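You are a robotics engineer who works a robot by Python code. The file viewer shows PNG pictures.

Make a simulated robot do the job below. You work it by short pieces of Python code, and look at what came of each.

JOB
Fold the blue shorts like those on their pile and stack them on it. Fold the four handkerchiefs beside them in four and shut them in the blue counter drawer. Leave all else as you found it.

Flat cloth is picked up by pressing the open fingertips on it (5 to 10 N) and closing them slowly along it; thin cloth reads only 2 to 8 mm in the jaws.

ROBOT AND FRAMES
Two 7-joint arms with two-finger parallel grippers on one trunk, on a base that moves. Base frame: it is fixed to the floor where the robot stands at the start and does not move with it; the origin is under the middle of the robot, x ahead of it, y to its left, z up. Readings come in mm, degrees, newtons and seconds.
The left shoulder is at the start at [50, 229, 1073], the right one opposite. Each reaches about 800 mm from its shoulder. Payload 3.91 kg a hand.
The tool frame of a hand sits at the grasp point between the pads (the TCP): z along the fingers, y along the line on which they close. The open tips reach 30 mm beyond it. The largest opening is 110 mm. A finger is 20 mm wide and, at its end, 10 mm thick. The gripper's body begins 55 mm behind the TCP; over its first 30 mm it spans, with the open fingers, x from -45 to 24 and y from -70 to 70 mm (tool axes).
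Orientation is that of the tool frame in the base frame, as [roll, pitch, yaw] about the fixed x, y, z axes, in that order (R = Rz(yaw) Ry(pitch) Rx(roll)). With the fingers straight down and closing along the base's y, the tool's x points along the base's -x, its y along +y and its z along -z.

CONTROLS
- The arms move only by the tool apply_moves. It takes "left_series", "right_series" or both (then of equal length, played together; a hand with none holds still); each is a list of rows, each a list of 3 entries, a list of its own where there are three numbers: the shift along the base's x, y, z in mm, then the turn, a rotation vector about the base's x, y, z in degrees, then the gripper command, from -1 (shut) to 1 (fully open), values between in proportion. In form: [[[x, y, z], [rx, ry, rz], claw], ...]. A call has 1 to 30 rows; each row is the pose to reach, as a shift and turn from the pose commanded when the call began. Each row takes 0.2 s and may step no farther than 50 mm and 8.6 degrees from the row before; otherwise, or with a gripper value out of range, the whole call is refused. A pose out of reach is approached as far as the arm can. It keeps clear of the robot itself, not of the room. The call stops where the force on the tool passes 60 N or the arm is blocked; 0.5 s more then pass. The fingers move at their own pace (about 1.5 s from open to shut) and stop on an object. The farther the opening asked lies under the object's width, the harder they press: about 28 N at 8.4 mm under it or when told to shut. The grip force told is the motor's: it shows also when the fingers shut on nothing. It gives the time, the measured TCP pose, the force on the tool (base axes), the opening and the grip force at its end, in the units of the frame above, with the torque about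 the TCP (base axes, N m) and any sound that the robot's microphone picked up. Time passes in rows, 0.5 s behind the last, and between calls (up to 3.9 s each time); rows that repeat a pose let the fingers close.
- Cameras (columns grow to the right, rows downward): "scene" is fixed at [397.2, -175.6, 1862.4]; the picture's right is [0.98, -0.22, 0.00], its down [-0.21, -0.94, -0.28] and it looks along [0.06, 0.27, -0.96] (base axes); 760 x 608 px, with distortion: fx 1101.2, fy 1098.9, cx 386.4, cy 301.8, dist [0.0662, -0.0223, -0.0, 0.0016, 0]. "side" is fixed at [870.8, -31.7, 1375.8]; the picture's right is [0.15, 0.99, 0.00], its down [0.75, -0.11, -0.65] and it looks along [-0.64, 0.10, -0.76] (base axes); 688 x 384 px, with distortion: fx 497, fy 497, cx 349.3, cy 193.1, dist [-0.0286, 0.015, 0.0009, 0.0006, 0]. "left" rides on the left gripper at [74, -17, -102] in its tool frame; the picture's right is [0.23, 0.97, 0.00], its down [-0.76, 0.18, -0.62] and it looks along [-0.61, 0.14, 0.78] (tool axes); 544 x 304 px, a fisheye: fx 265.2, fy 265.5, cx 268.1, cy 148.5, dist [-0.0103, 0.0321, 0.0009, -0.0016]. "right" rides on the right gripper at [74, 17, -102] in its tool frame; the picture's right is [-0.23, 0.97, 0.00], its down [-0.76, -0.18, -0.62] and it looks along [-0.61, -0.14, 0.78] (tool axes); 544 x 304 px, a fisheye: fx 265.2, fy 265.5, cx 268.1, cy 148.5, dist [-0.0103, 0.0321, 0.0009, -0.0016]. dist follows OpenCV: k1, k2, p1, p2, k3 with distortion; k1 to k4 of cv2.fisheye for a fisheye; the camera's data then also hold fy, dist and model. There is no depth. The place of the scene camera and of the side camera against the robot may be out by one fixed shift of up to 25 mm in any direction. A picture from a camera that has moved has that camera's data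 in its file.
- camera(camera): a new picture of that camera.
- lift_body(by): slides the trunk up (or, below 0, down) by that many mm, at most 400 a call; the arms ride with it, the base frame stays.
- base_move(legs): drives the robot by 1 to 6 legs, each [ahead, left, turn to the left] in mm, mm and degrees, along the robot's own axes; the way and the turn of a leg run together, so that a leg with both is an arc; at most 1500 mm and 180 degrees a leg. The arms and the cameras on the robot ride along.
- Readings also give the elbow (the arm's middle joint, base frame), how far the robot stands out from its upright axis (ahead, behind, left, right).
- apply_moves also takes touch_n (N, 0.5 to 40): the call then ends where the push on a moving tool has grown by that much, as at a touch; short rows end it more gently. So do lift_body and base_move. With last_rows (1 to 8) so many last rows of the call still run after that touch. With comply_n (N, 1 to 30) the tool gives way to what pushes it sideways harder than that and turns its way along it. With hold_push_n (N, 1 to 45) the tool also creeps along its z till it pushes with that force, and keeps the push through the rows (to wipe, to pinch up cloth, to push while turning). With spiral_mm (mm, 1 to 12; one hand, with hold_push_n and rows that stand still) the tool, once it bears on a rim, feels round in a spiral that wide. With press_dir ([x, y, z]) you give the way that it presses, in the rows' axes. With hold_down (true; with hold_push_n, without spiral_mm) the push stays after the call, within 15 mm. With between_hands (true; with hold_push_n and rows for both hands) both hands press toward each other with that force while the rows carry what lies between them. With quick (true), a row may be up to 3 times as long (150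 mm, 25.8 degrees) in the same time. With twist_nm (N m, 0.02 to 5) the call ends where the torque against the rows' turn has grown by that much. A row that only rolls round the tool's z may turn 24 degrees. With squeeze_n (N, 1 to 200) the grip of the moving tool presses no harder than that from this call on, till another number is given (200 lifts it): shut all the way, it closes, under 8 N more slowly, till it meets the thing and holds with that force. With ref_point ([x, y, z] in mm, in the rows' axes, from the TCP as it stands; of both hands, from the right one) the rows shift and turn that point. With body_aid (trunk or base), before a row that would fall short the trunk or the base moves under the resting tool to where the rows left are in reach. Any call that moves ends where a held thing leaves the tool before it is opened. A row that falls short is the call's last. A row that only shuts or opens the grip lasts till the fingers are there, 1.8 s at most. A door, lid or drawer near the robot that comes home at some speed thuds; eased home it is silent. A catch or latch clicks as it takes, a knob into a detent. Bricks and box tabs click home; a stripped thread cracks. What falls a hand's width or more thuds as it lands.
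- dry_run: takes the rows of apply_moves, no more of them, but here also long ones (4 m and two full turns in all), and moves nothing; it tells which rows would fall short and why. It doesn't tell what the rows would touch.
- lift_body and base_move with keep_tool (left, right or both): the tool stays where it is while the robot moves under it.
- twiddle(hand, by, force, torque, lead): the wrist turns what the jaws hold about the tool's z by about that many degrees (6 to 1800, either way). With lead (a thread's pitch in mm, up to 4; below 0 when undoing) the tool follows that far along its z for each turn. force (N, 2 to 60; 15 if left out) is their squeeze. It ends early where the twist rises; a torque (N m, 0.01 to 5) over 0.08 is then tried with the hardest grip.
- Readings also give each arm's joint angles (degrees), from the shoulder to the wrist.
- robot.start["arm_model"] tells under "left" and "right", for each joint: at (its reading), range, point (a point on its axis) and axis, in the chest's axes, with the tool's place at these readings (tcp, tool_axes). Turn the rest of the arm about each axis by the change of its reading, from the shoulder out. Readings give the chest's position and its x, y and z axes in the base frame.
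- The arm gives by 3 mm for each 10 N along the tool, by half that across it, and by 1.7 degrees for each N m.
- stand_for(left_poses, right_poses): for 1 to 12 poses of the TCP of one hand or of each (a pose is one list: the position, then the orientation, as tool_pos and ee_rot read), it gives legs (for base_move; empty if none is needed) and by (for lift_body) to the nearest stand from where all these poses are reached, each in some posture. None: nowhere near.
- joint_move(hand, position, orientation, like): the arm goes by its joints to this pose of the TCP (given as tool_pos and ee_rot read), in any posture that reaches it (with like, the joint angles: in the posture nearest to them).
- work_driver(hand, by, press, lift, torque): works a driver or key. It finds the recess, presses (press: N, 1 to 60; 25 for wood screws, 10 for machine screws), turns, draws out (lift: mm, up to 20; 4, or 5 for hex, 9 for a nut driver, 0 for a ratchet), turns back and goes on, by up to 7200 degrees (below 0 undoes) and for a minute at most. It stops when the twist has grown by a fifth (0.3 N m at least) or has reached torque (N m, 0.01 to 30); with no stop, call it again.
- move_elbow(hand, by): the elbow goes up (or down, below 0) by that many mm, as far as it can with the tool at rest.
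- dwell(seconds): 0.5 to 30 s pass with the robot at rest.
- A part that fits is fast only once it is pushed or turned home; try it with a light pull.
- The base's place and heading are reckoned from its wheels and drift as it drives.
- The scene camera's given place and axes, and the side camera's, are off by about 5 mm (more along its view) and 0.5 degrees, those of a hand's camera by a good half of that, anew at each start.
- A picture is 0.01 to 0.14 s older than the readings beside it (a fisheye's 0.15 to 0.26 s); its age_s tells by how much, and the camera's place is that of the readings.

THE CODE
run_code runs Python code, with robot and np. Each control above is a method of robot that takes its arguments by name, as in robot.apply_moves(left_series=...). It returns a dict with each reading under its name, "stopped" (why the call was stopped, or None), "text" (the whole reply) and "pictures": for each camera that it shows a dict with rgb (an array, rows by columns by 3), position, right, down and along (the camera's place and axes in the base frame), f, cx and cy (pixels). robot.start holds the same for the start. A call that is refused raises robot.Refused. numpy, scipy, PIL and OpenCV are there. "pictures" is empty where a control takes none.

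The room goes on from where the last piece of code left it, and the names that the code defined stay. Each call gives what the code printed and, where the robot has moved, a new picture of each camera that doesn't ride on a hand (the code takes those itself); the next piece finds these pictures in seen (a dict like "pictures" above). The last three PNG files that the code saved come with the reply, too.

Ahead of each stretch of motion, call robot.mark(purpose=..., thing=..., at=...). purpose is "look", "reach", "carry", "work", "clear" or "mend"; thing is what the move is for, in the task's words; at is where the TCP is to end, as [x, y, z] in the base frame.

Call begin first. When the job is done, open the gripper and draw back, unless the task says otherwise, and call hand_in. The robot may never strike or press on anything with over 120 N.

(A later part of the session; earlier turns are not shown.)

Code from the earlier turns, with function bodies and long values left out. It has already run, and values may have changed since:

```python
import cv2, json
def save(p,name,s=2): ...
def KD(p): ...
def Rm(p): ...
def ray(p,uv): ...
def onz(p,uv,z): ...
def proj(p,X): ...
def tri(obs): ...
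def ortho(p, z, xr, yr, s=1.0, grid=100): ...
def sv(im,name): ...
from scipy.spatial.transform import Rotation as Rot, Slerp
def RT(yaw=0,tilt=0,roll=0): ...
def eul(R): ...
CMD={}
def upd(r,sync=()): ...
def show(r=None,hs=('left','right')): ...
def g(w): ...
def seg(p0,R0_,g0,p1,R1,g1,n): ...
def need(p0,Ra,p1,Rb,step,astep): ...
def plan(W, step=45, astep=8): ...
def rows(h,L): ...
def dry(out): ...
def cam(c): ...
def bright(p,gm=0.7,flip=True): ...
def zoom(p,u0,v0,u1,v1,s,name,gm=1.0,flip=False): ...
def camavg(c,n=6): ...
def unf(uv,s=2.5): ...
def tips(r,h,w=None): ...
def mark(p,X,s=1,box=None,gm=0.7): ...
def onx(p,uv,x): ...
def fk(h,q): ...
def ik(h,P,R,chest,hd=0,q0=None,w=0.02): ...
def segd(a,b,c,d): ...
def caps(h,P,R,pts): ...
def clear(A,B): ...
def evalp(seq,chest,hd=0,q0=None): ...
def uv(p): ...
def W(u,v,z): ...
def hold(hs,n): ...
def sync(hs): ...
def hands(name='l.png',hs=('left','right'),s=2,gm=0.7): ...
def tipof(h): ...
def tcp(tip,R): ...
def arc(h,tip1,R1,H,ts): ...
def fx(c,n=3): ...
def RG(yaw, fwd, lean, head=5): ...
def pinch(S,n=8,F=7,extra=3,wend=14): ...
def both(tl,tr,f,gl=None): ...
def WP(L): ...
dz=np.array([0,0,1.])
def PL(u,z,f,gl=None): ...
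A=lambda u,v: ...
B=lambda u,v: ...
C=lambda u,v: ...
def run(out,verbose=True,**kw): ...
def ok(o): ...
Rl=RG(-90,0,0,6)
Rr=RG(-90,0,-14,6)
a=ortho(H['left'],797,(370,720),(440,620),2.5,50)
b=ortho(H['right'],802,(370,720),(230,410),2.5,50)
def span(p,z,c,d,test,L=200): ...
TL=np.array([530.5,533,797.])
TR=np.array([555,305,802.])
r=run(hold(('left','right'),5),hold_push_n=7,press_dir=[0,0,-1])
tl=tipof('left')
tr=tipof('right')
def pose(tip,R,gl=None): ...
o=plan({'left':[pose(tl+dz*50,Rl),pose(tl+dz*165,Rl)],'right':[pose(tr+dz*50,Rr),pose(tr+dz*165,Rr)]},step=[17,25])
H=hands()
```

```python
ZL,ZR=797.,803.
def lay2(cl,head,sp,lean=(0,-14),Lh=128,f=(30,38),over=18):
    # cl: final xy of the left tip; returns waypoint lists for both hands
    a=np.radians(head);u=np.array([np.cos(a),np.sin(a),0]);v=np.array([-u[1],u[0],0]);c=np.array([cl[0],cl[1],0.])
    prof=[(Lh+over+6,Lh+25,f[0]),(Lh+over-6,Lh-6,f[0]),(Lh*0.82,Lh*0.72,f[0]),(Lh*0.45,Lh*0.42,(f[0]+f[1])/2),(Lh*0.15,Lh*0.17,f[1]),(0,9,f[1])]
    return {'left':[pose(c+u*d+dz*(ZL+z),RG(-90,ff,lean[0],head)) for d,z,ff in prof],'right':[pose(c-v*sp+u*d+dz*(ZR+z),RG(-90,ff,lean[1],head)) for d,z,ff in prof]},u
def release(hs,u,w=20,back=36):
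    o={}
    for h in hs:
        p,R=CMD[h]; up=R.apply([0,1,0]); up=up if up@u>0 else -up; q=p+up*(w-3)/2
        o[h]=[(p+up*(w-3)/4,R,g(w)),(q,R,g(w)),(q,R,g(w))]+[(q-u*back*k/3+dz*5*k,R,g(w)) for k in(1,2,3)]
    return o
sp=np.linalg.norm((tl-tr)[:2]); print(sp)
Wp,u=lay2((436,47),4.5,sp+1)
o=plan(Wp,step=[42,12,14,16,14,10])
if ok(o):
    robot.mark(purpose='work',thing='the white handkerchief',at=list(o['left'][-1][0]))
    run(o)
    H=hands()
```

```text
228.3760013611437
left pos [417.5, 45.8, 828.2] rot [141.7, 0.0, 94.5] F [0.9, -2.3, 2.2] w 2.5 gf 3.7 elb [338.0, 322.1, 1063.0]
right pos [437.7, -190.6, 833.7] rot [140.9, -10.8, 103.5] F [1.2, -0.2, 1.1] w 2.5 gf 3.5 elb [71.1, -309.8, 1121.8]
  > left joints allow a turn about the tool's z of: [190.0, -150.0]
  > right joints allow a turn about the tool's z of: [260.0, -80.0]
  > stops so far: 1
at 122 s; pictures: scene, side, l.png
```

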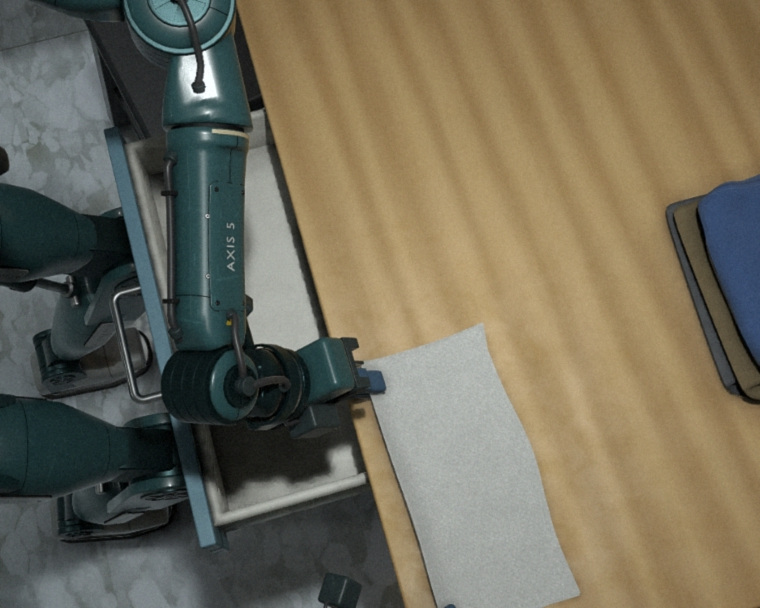

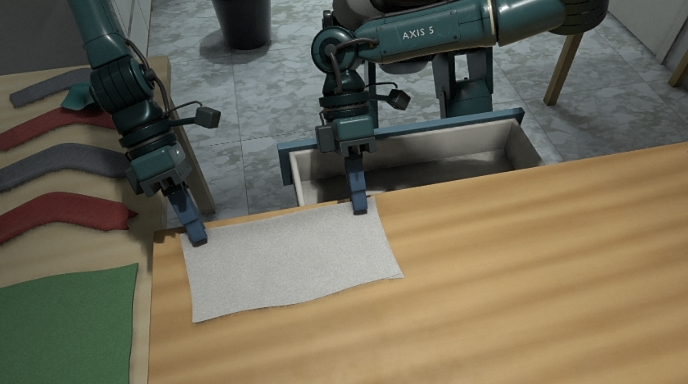

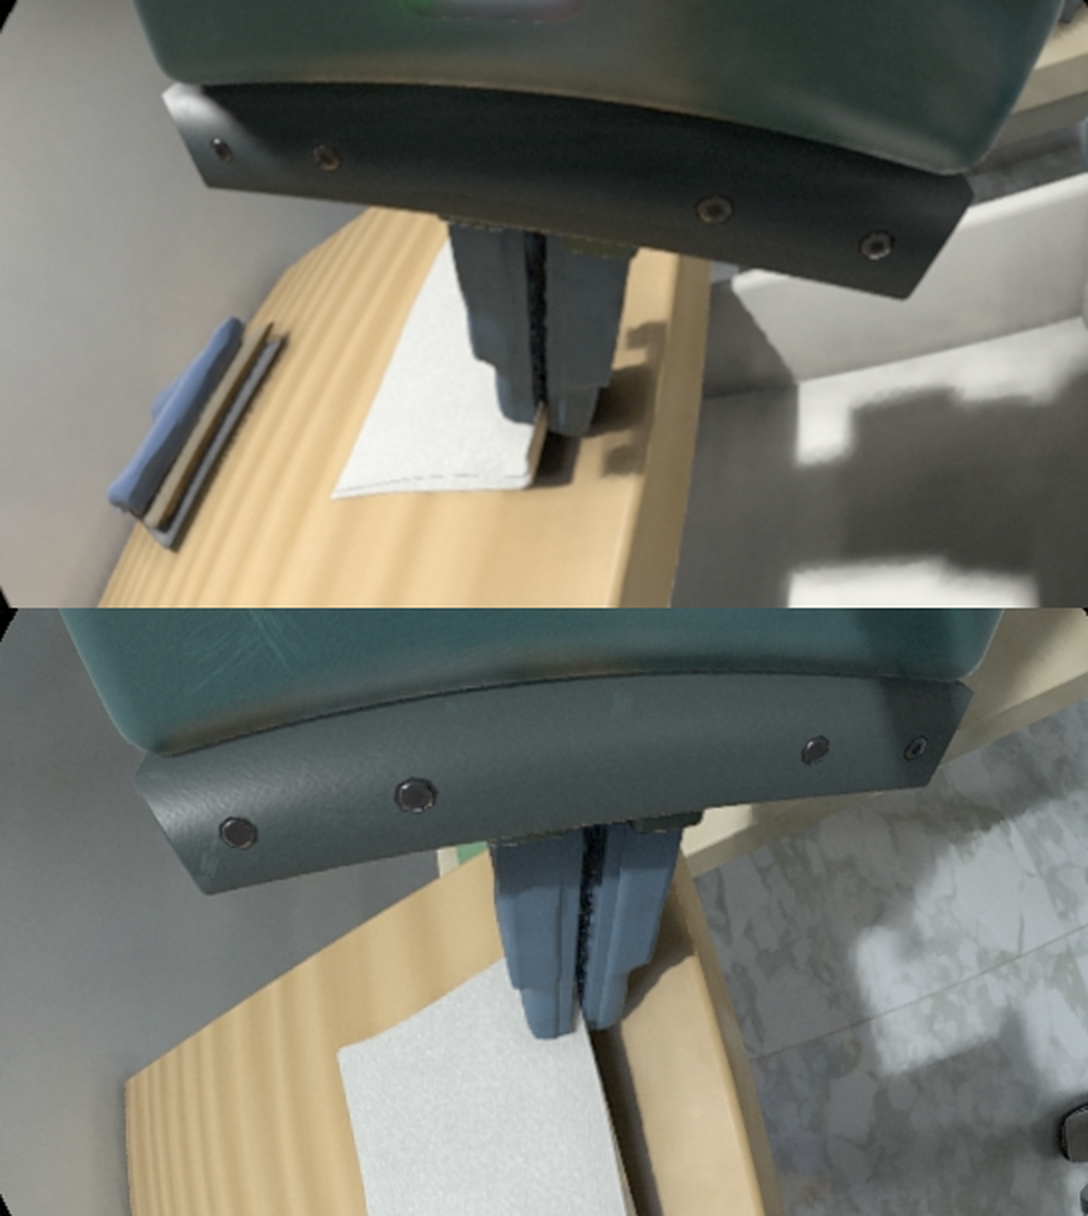

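```python
robot.mark(purpose='clear',thing='the white handkerchief',at=[400,45,850])
run(release(('left','right'),u),verbose=False)
RC=RT(35,28)
robot.mark(purpose='reach',thing='the red handkerchief',at=[695,650,830])
o=plan({'left':[pose((430,120,890),RG(-70,30,0,4),g(34)),pose((600,470,910),RT(10,22),g(34)),pose((703,655,838),RC,g(34))],
        'right':[pose((420,-180,890),RG(-80,25,-10,4),g(34)),pose((400,-150,950),RT(-45,5),g(34)),pose((400,-130,960),RT(-30,0),g(34))]})
if ok(o): run(o)
H=hands(hs=('left',),s=2.8)
sv((255*(ortho(H['left'],798,(650,800),(580,730),6,25)/255.)**0.7).astype(np.uint8),'a.png')
```

```text
left pos [691.0, 648.1, 862.7] rot [179.8, 27.9, -145.0] F [-0.3, -0.5, 0.4] w 34.4 gf 0.1 elb [320.0, 621.8, 1058.0]
right pos [398.9, -129.7, 987.4] rot [179.7, 0.0, 150.2] F [-0.1, -0.2, -0.2] w 34.4 gf 0.0 elb [150.0, -298.0, 1154.0]
  > left joints allow a turn about the tool's z of: [220.0, -130.0]
  > right joints allow a turn about the tool's z of: [280.0, -60.0]
  > stops so far: 1
at 128 s; pictures: scene, side, l.png, a.png
```

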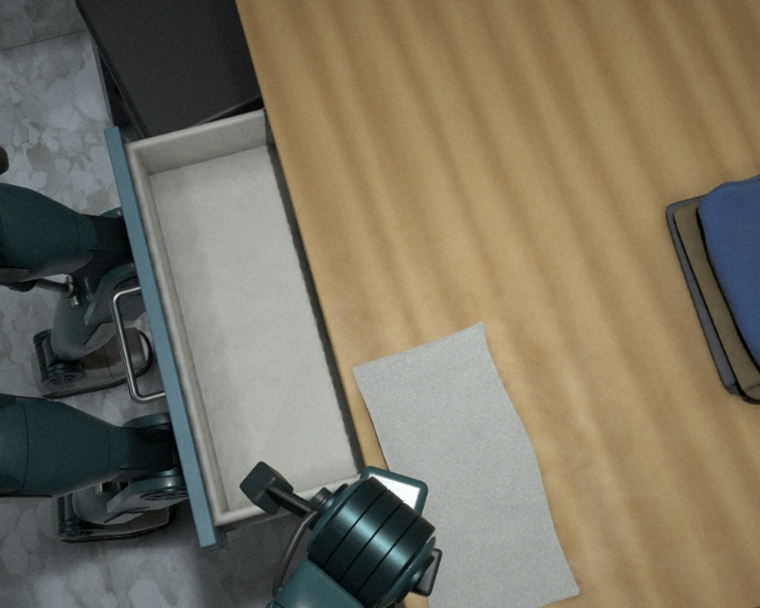

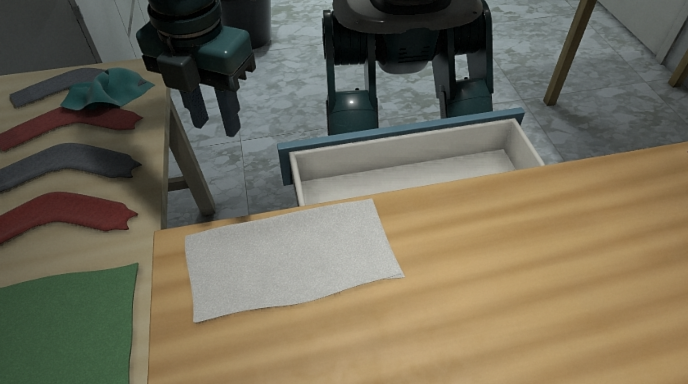

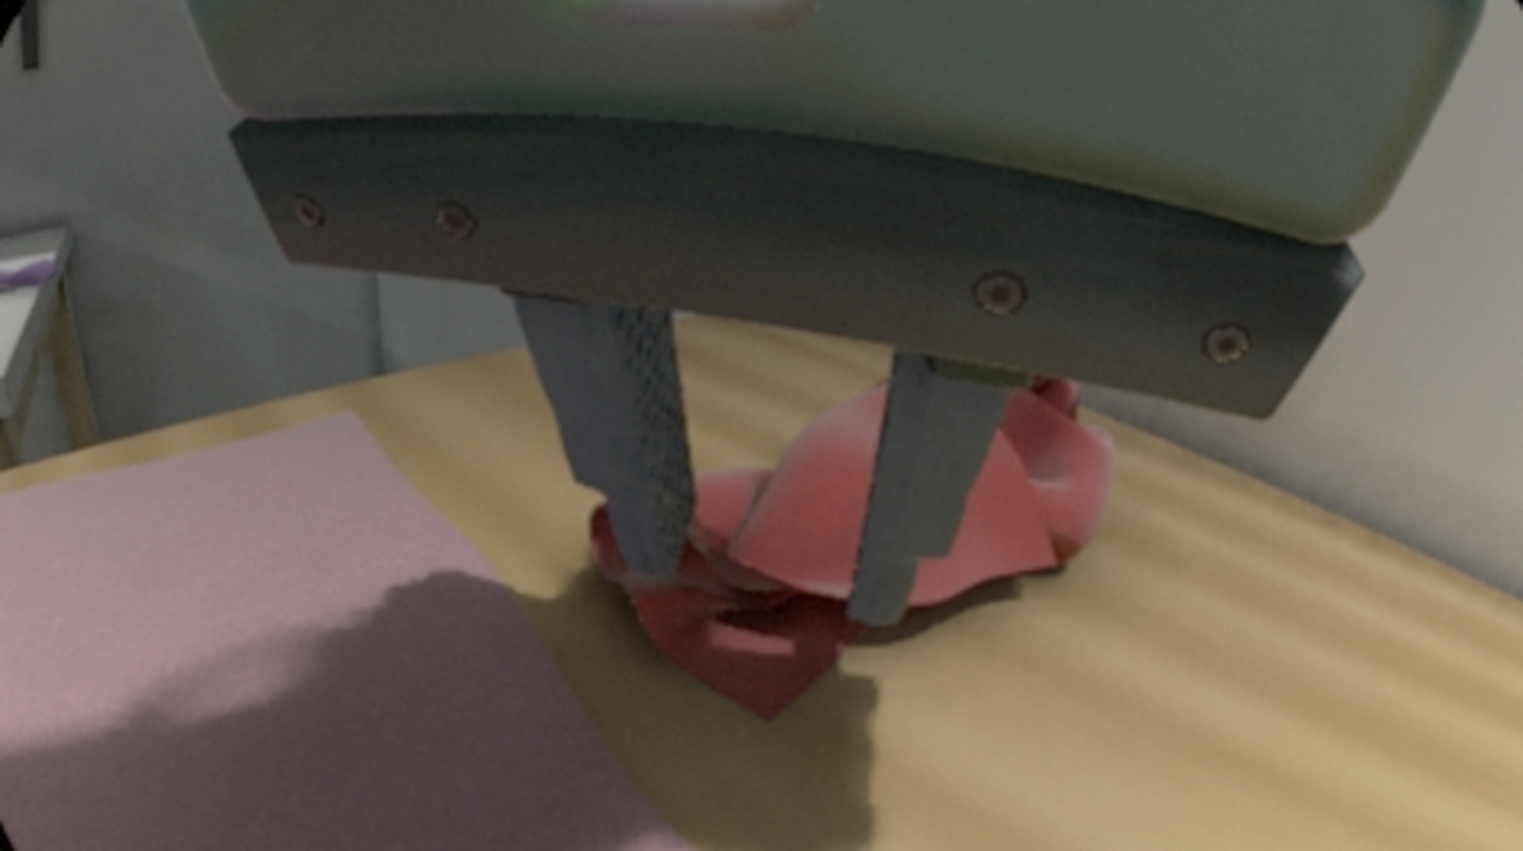

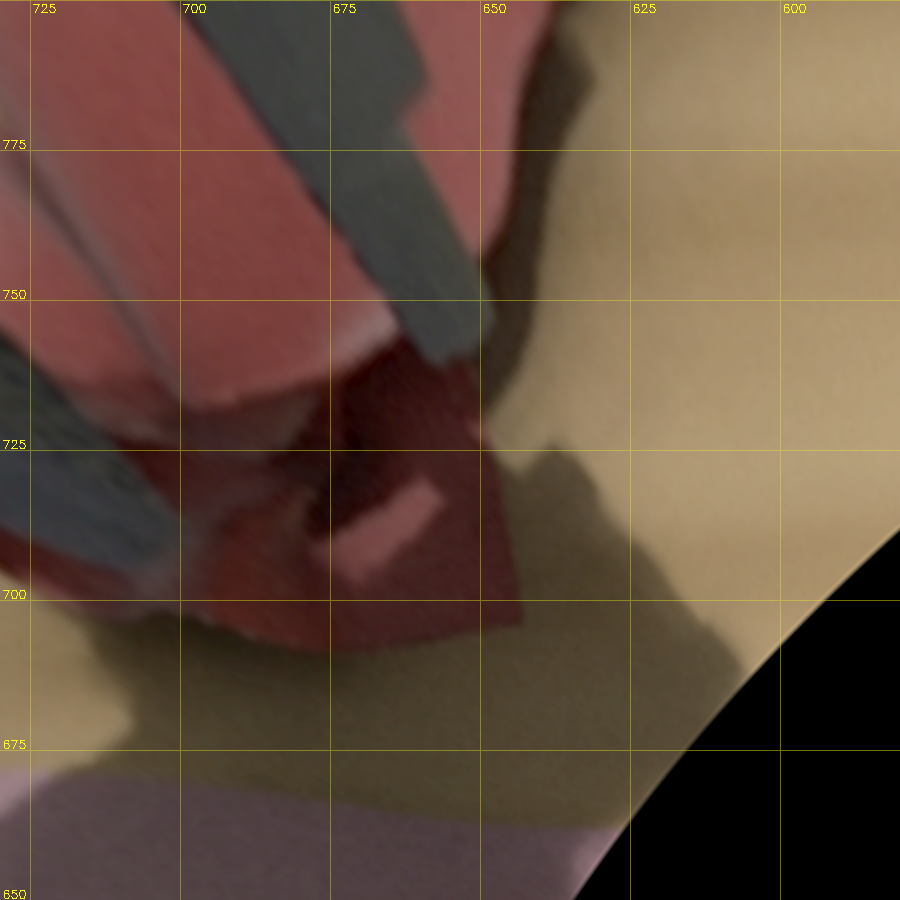

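```python
RC=RT(47,28); T=np.array([712.5,665,802.])
o=plan({'left':[pose(T+[-2,-2,18],RC,g(31)),pose(T+[0,0,6],RC)]},step=[15,8])
if ok(o):
    run(o,verbose=False)
    r=run(hold(('left',),5),hold_push_n=7,press_dir=[0,0,-1]); sync(('left',)); print(r['left_moment'])
    robot.mark(purpose='work',thing='the red handkerchief',at=list(CMD['left'][0]))
    pinch({'left':np.zeros(3)},n=4,F=7,wend=12)
    t=tipof('left')
    run(plan({'left':[pose(t+[4,-8,45],RC)]},step=12))
H=hands(hs=('left',),s=2.8)
```

```text
left pos [702.9, 654.5, 828.3] rot [179.7, 28.3, -133.4] F [-1.2, -1.3, 6.6] w 31.4 gf 0.1 elb [347.8, 564.9, 1052.1]
  > left joints allow a turn about the tool's z of: [220.0, -120.0]
  > stops so far: 1
[0.05, 0.09, 0.03]
left pos [701.4, 656.4, 828.2] rot [180.0, 28.3, -132.9] F [-4.0, 1.0, 6.9] w 2.0 gf 28.2 elb [346.0, 567.9, 1051.0]
  > left joints allow a turn about the tool's z of: [220.0, -120.0]
  > stops so far: 1
left pos [706.1, 648.5, 869.4] rot [-179.7, 28.0, -132.8] F [-0.3, -0.3, -0.1] w 1.7 gf 27.8 elb [345.0, 579.9, 1065.9]
  > left joints allow a turn about the tool's z of: [230.0, -120.0]
  > stops so far: 1
at 136 s; pictures: scene, side, l.png
```

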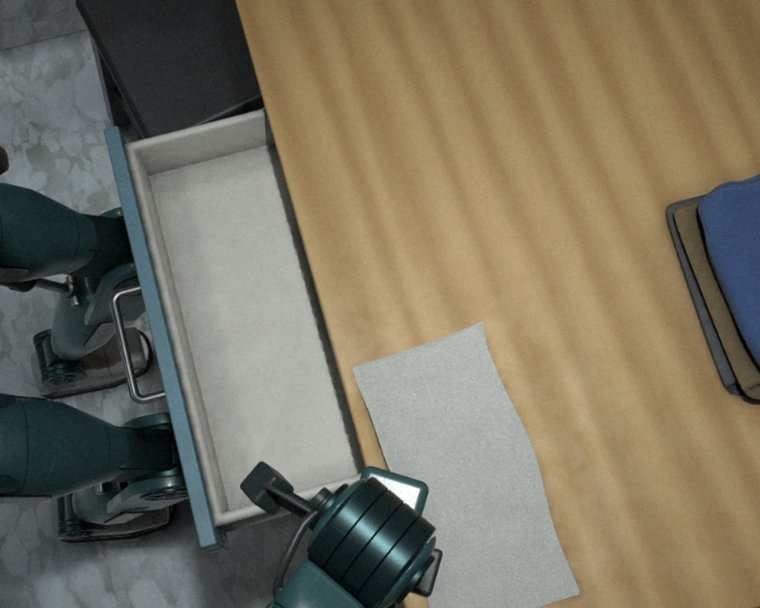

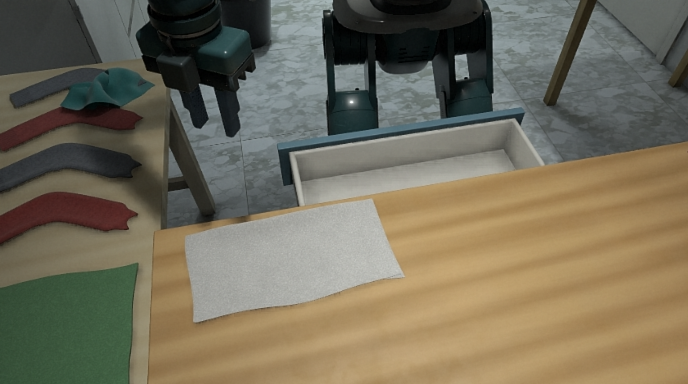

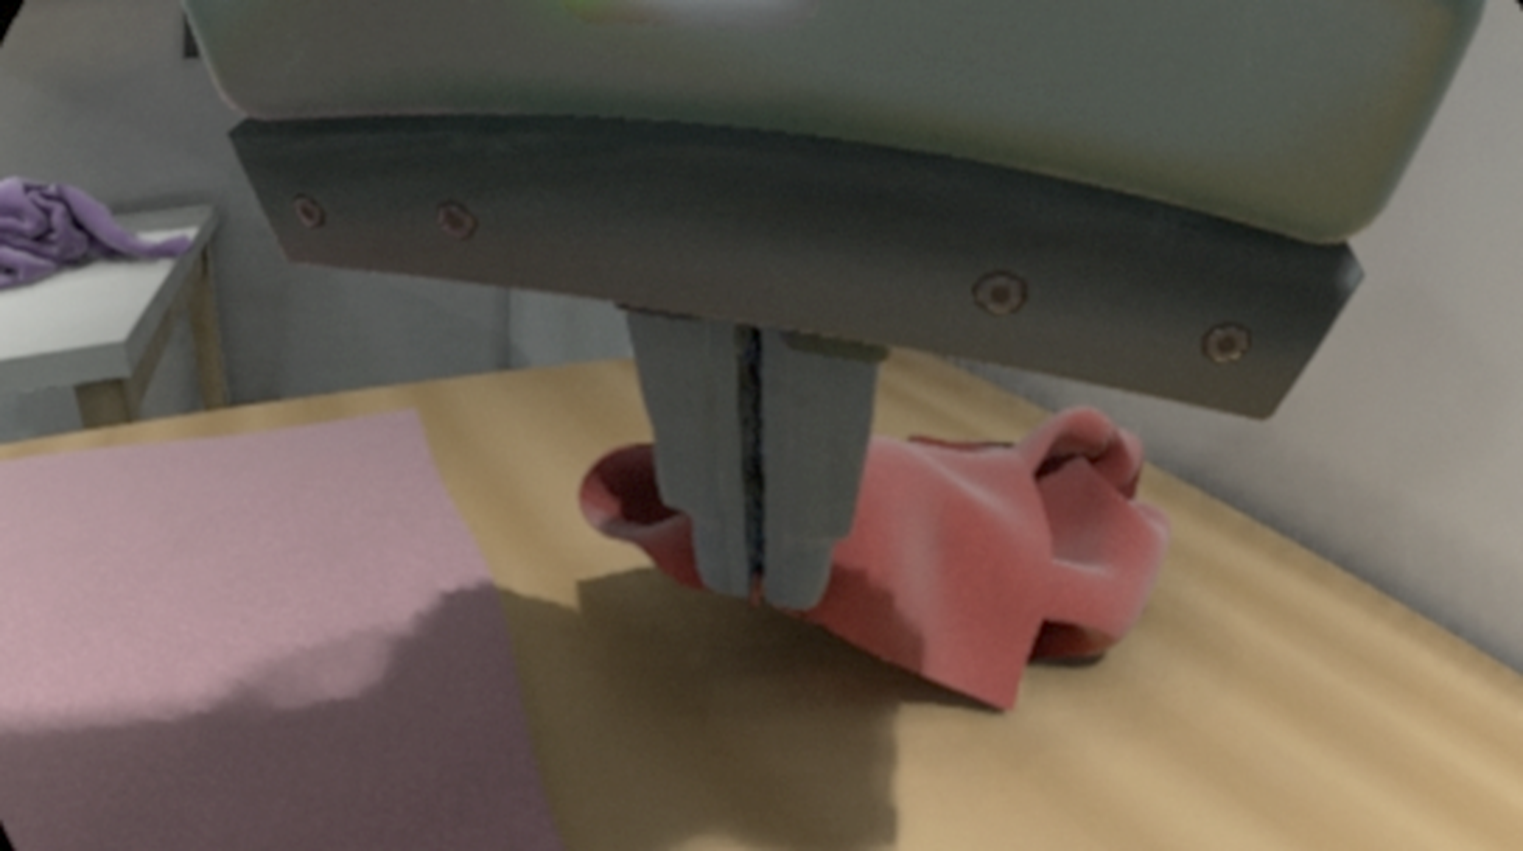

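```python
robot.mark(purpose='work',thing='the red handkerchief',at=[620,330,1200])
o=plan({'left':[pose((735,620,930),RT(35,32)),pose((725,560,1060),RT(20,42)),pose((680,450,1160),RT(5,45)),pose((620,310,1190),RT(-5,40))]},step=[22,28,32,32])
if ok(o): run(o)
H=hands()
```

```text
left pos [601.1, 311.7, 1211.3] rot [-179.8, 39.7, 175.1] F [-0.2, 0.3, 0.0] w 1.7 gf 28.0 elb [358.0, 547.0, 1200.1]
  > left joints allow a turn about the tool's z of: [220.0, -140.0]
  > stops so far: 1
at 141 s; pictures: scene, side, l.png
```

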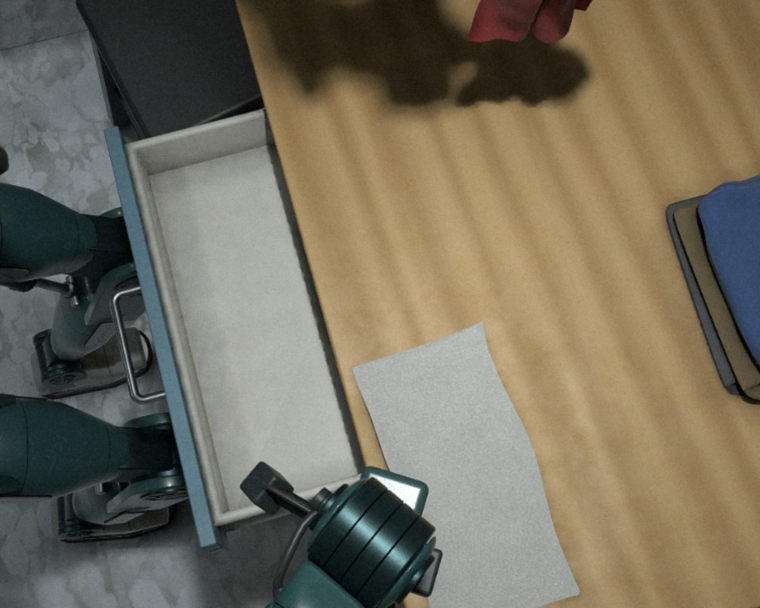

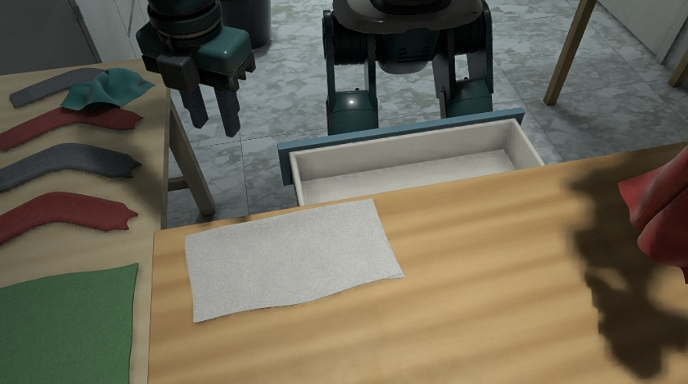

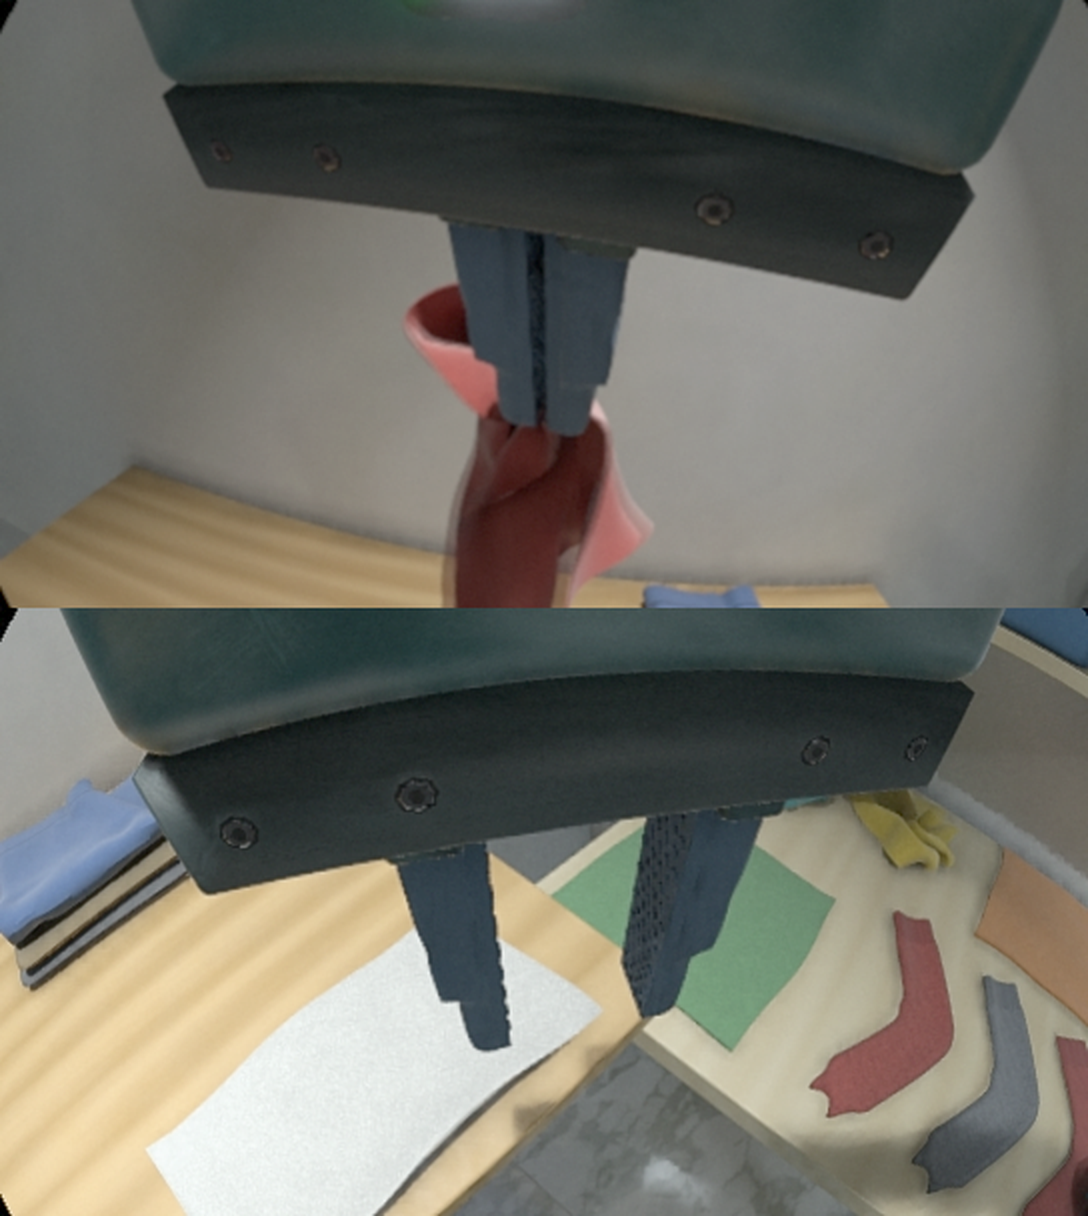

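```python
robot.mark(purpose='work',thing='the red handkerchief',at=[560,150,1150])
o=plan({'left':[pose((580,160,1125),RT(-15,40))],'right':[pose((400,-80,980),RT(25,55),g(90))]},step=25)
if ok(o): run(o)
H=hands(s=2.5); SDn=fx('side',4); SCn=fx('scene',3)
save(bright(SDn,0.7,False)[:,300:],'a.png',3)
```

```text
left pos [561.0, 164.4, 1145.3] rot [180.0, 39.9, 164.9] F [-0.1, 0.3, -0.4] w 1.7 gf 27.8 elb [375.0, 465.1, 1175.0]
right pos [376.5, -89.6, 994.4] rot [-179.5, 55.1, -154.5] F [0.0, -0.8, -1.5] w 90.2 gf 0.2 elb [-33.0, -292.1, 1105.9]
  > left joints allow a turn about the tool's z of: [230.0, -150.0]
  > right joints allow a turn about the tool's z of: [350.0, 0.0]
  > stops so far: 1
at 146 s; pictures: scene, side, l.png, a.png
```

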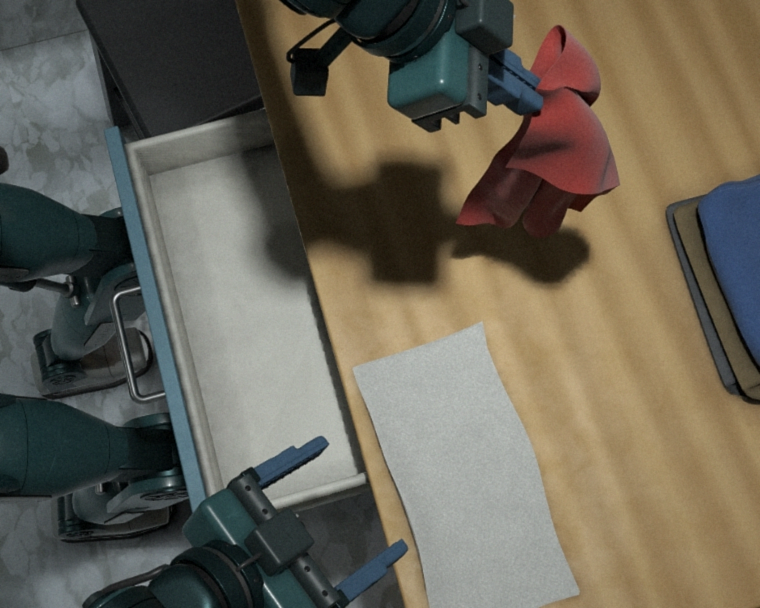

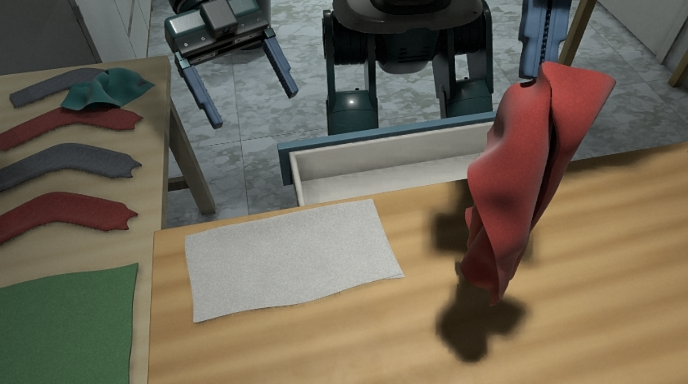

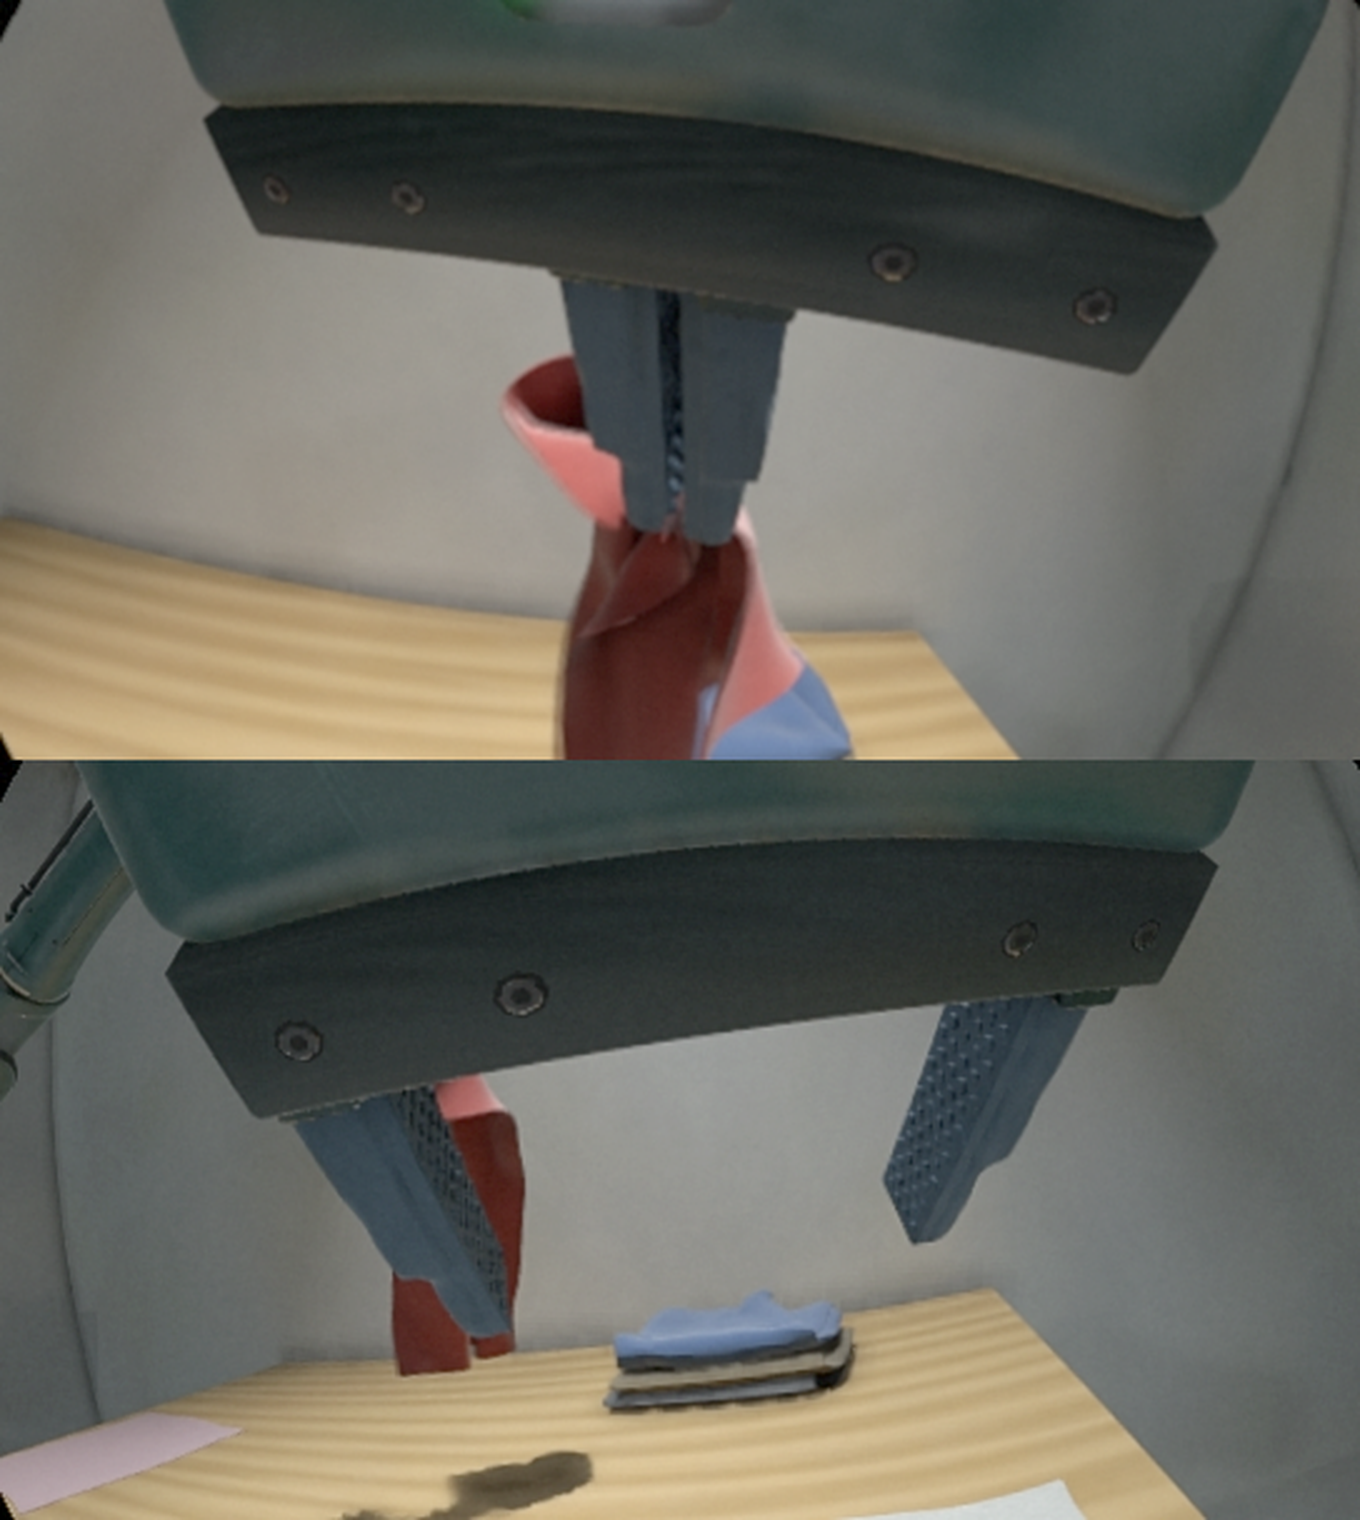

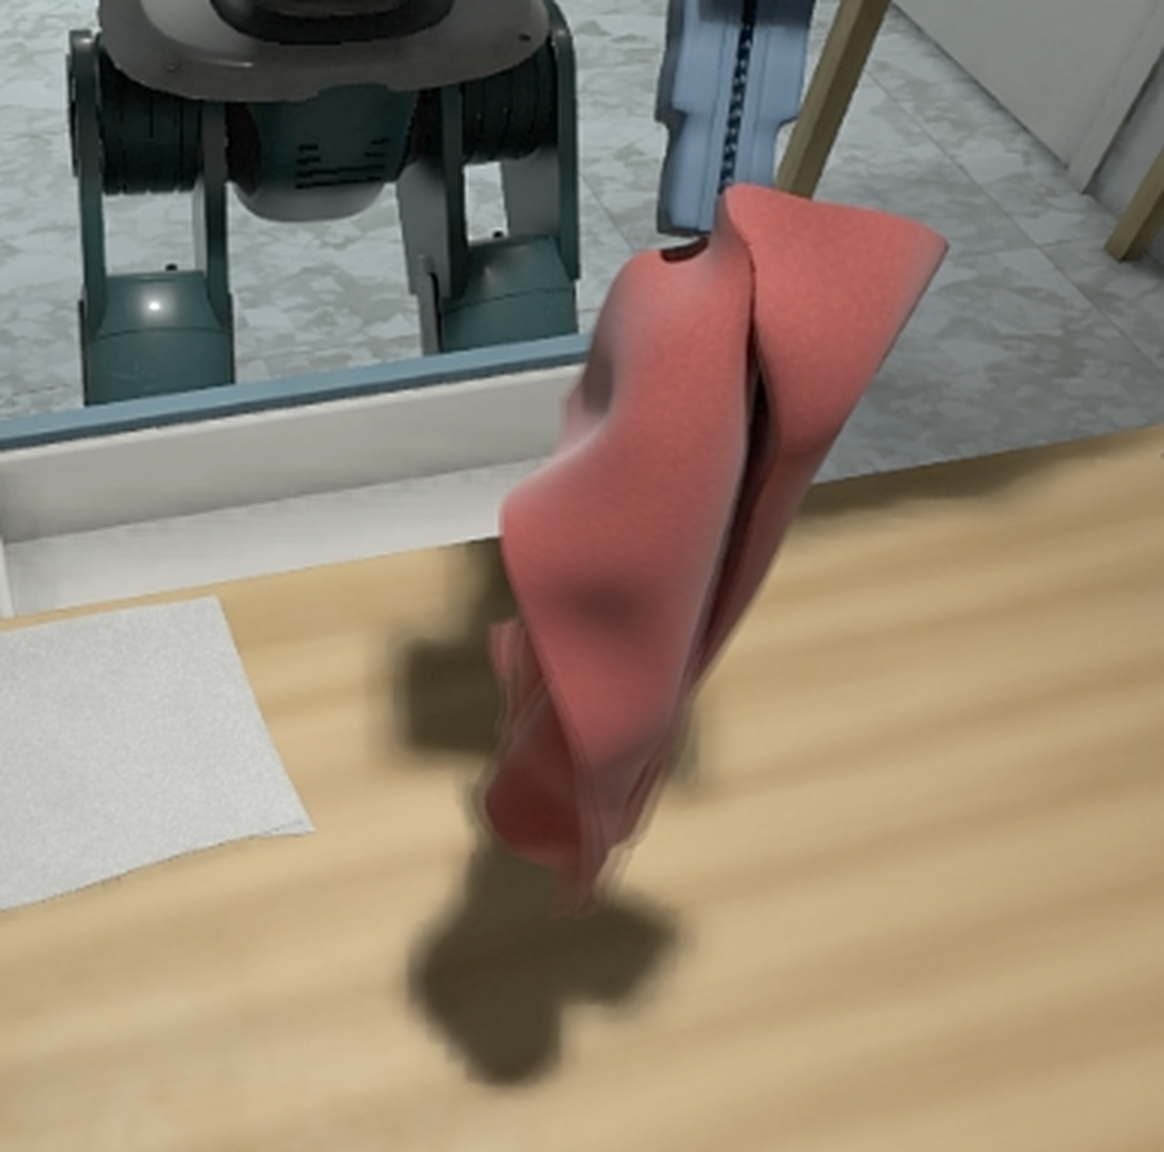

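```python
for i in range(3): SCn=fx('scene',1); SDn=fx('side',1); Rn=cam('right')
def crop(p,box,s,gm=0.6,flip=False):
    im=np.ascontiguousarray(bright(p,gm,flip)[box[1]:box[3],box[0]:box[2]]); im=cv2.resize(im,None,fx=s,fy=s,interpolation=cv2.INTER_CUBIC)
    for u in range((box[0]//20+1)*20,box[2],20):
        x=int((u-box[0]+.5)*s); cv2.line(im,(x,0),(x,8),(255,255,0),1); cv2.putText(im,str(u),(x-12,20),0,0.38,(255,255,0),1)
    for v in range((box[1]//20+1)*20,box[3],20):
        y=int((v-box[1]+.5)*s); cv2.line(im,(0,y),(8,y),(255,255,0),1); cv2.putText(im,str(v),(10,y+4),0,0.38,(255,255,0),1)
    return im
sv(np.hstack([crop(SCn,(440,10,640,260),4),crop(SDn,(430,60,630,310),4)]),'a.png')
print(robot.camera(camera='side')['text'][:200])
```

```text
taken
at 147 s; pictures: a.png
```

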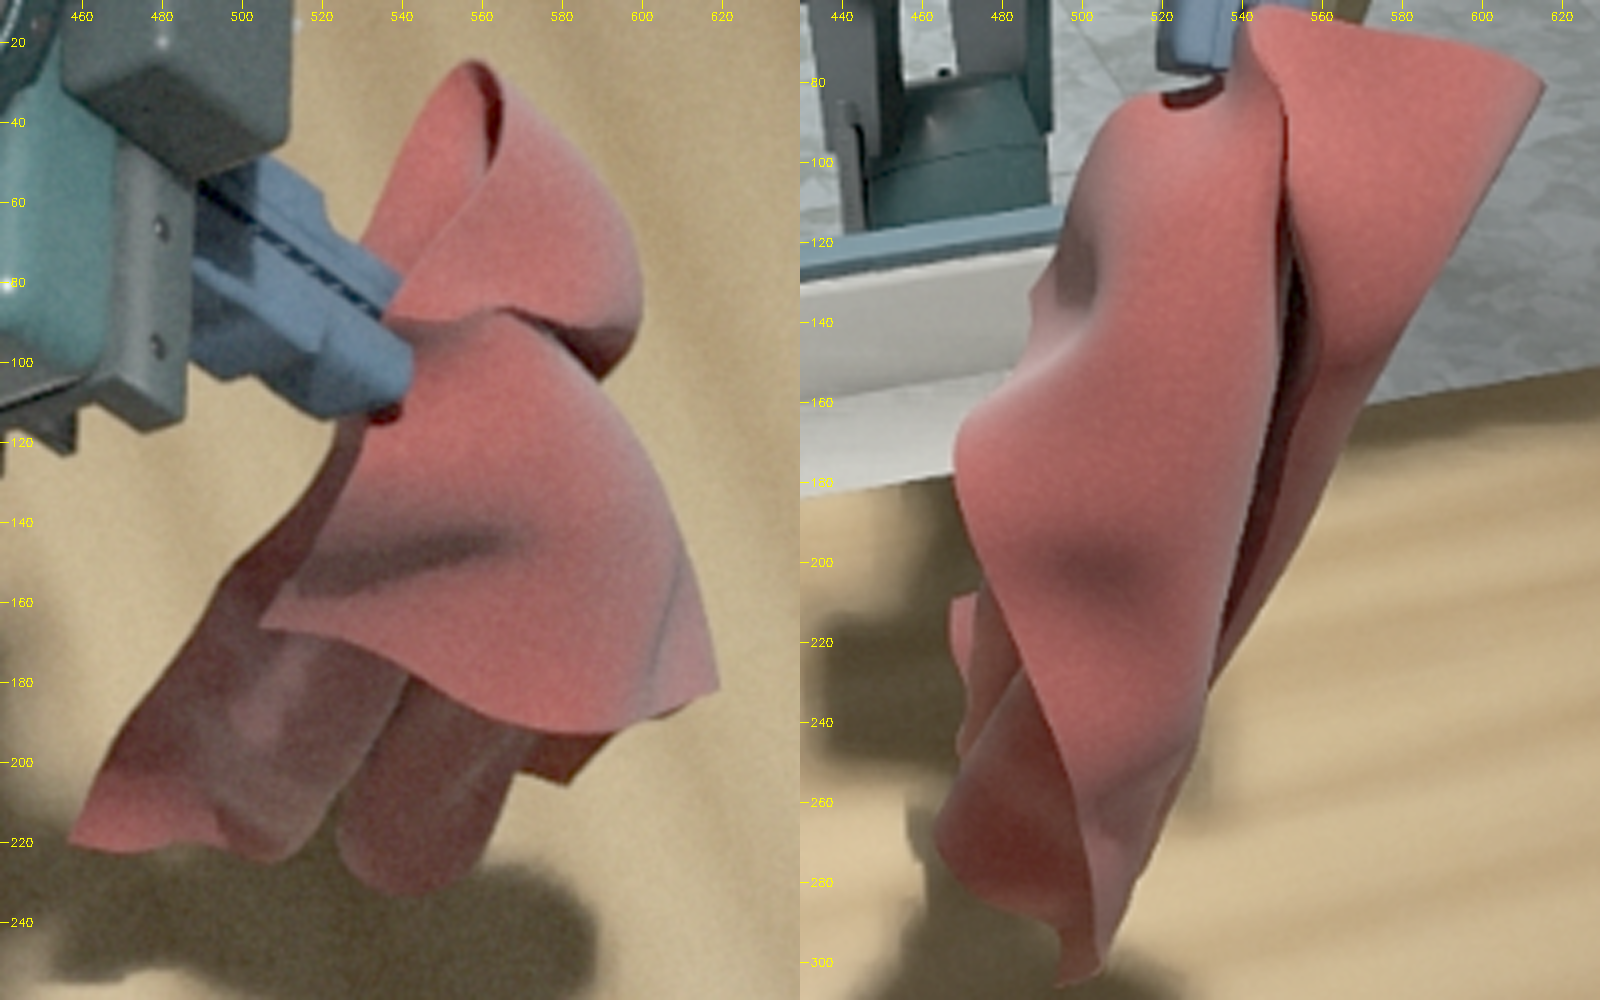

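```python
for n,a,b in [('c2',(504.5,166),(487,132)),('c3',(457,220),(467,209)),('c4',(581,206),(494,306)),('apex',(619,181),(505,303)),('loop',(558,25),(615,81)),('tip',(540,93),(535,77)),('lobe1',(505,224),(469,249)),('lobe2',(545,233),(465,276))]:
    print(n,tri([(SCn,a),(SDn,b)]))
print(tri([(SCn,(457,220)),(SDn,(467,209)),(H['right'],unf((399,1375-760)))]), tipof('left'))
```

```text
c2 (array([ 561.6,  134.8, 1056.9]), [0.9, 0.9])
c3 (array([536.9, 150.5, 911.5]), [0.5, 0.5])
c4 (array([653.7, 144.7, 896.8]), [0.5, 0.5])
apex (array([677.1, 138.2, 950.5]), [2.9, 2.9])
loop (array([ 608.2,  198.5, 1141.2]), [1.4, 1.4])
tip (array([ 583.7,  151.5, 1132.6]), [3.2, 3.2])
lobe1 (array([581.2, 142.1, 896.1]), [0.7, 0.7])
lobe2 (array([614.7, 126.1, 896.6]), [0.1, 0.1])
(array([535.5, 152. , 910.3]), [1.7, 1.4, 2.6]) [ 580.  160. 1125.]
at 147 s; pictures: none, as the robot has not moved
```

```python
def roll(R,a): return R*Rot.from_euler('z',a,degrees=True)
RA=roll(RT(3,82),180)
robot.mark(purpose='reach',thing='the red handkerchief',at=[530,151,928])
o=plan({'right':[pose((440,20,950),roll(RT(15,68),90),g(60)),pose((497,149,931),roll(RT(3,82),179.0),g(42))]})
if ok(o): run(o)
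SCn=fx('scene',1); SDn=fx('side',1); Rn=cam('right')
sv(np.hstack([crop(SCn,(380,120,580,320),4),crop(SDn,(390,110,590,310),4)]),'a.png')
sv(crop(Rn,(100,0,440,220),4),'r.png')
print(tipof('right'))
```

```text
DRY: right hand would fall short: row 3, 4, 5, 6, 7, 8, 9, 10, 11, 12, 13, 14, 15, 16, 17, 18, 19, 20, 21, 22, 23, 24 (row 3: joint 4 at its end (1 is at the shoulder); short by 9.0 mm and 7.0 degrees; another posture of the arm reaches the last pose; with body_aid the robot looks for a place from which the rows are in reach)
[400. -80. 980.]
at 147 s; pictures: scene, side, a.png, r.png
```

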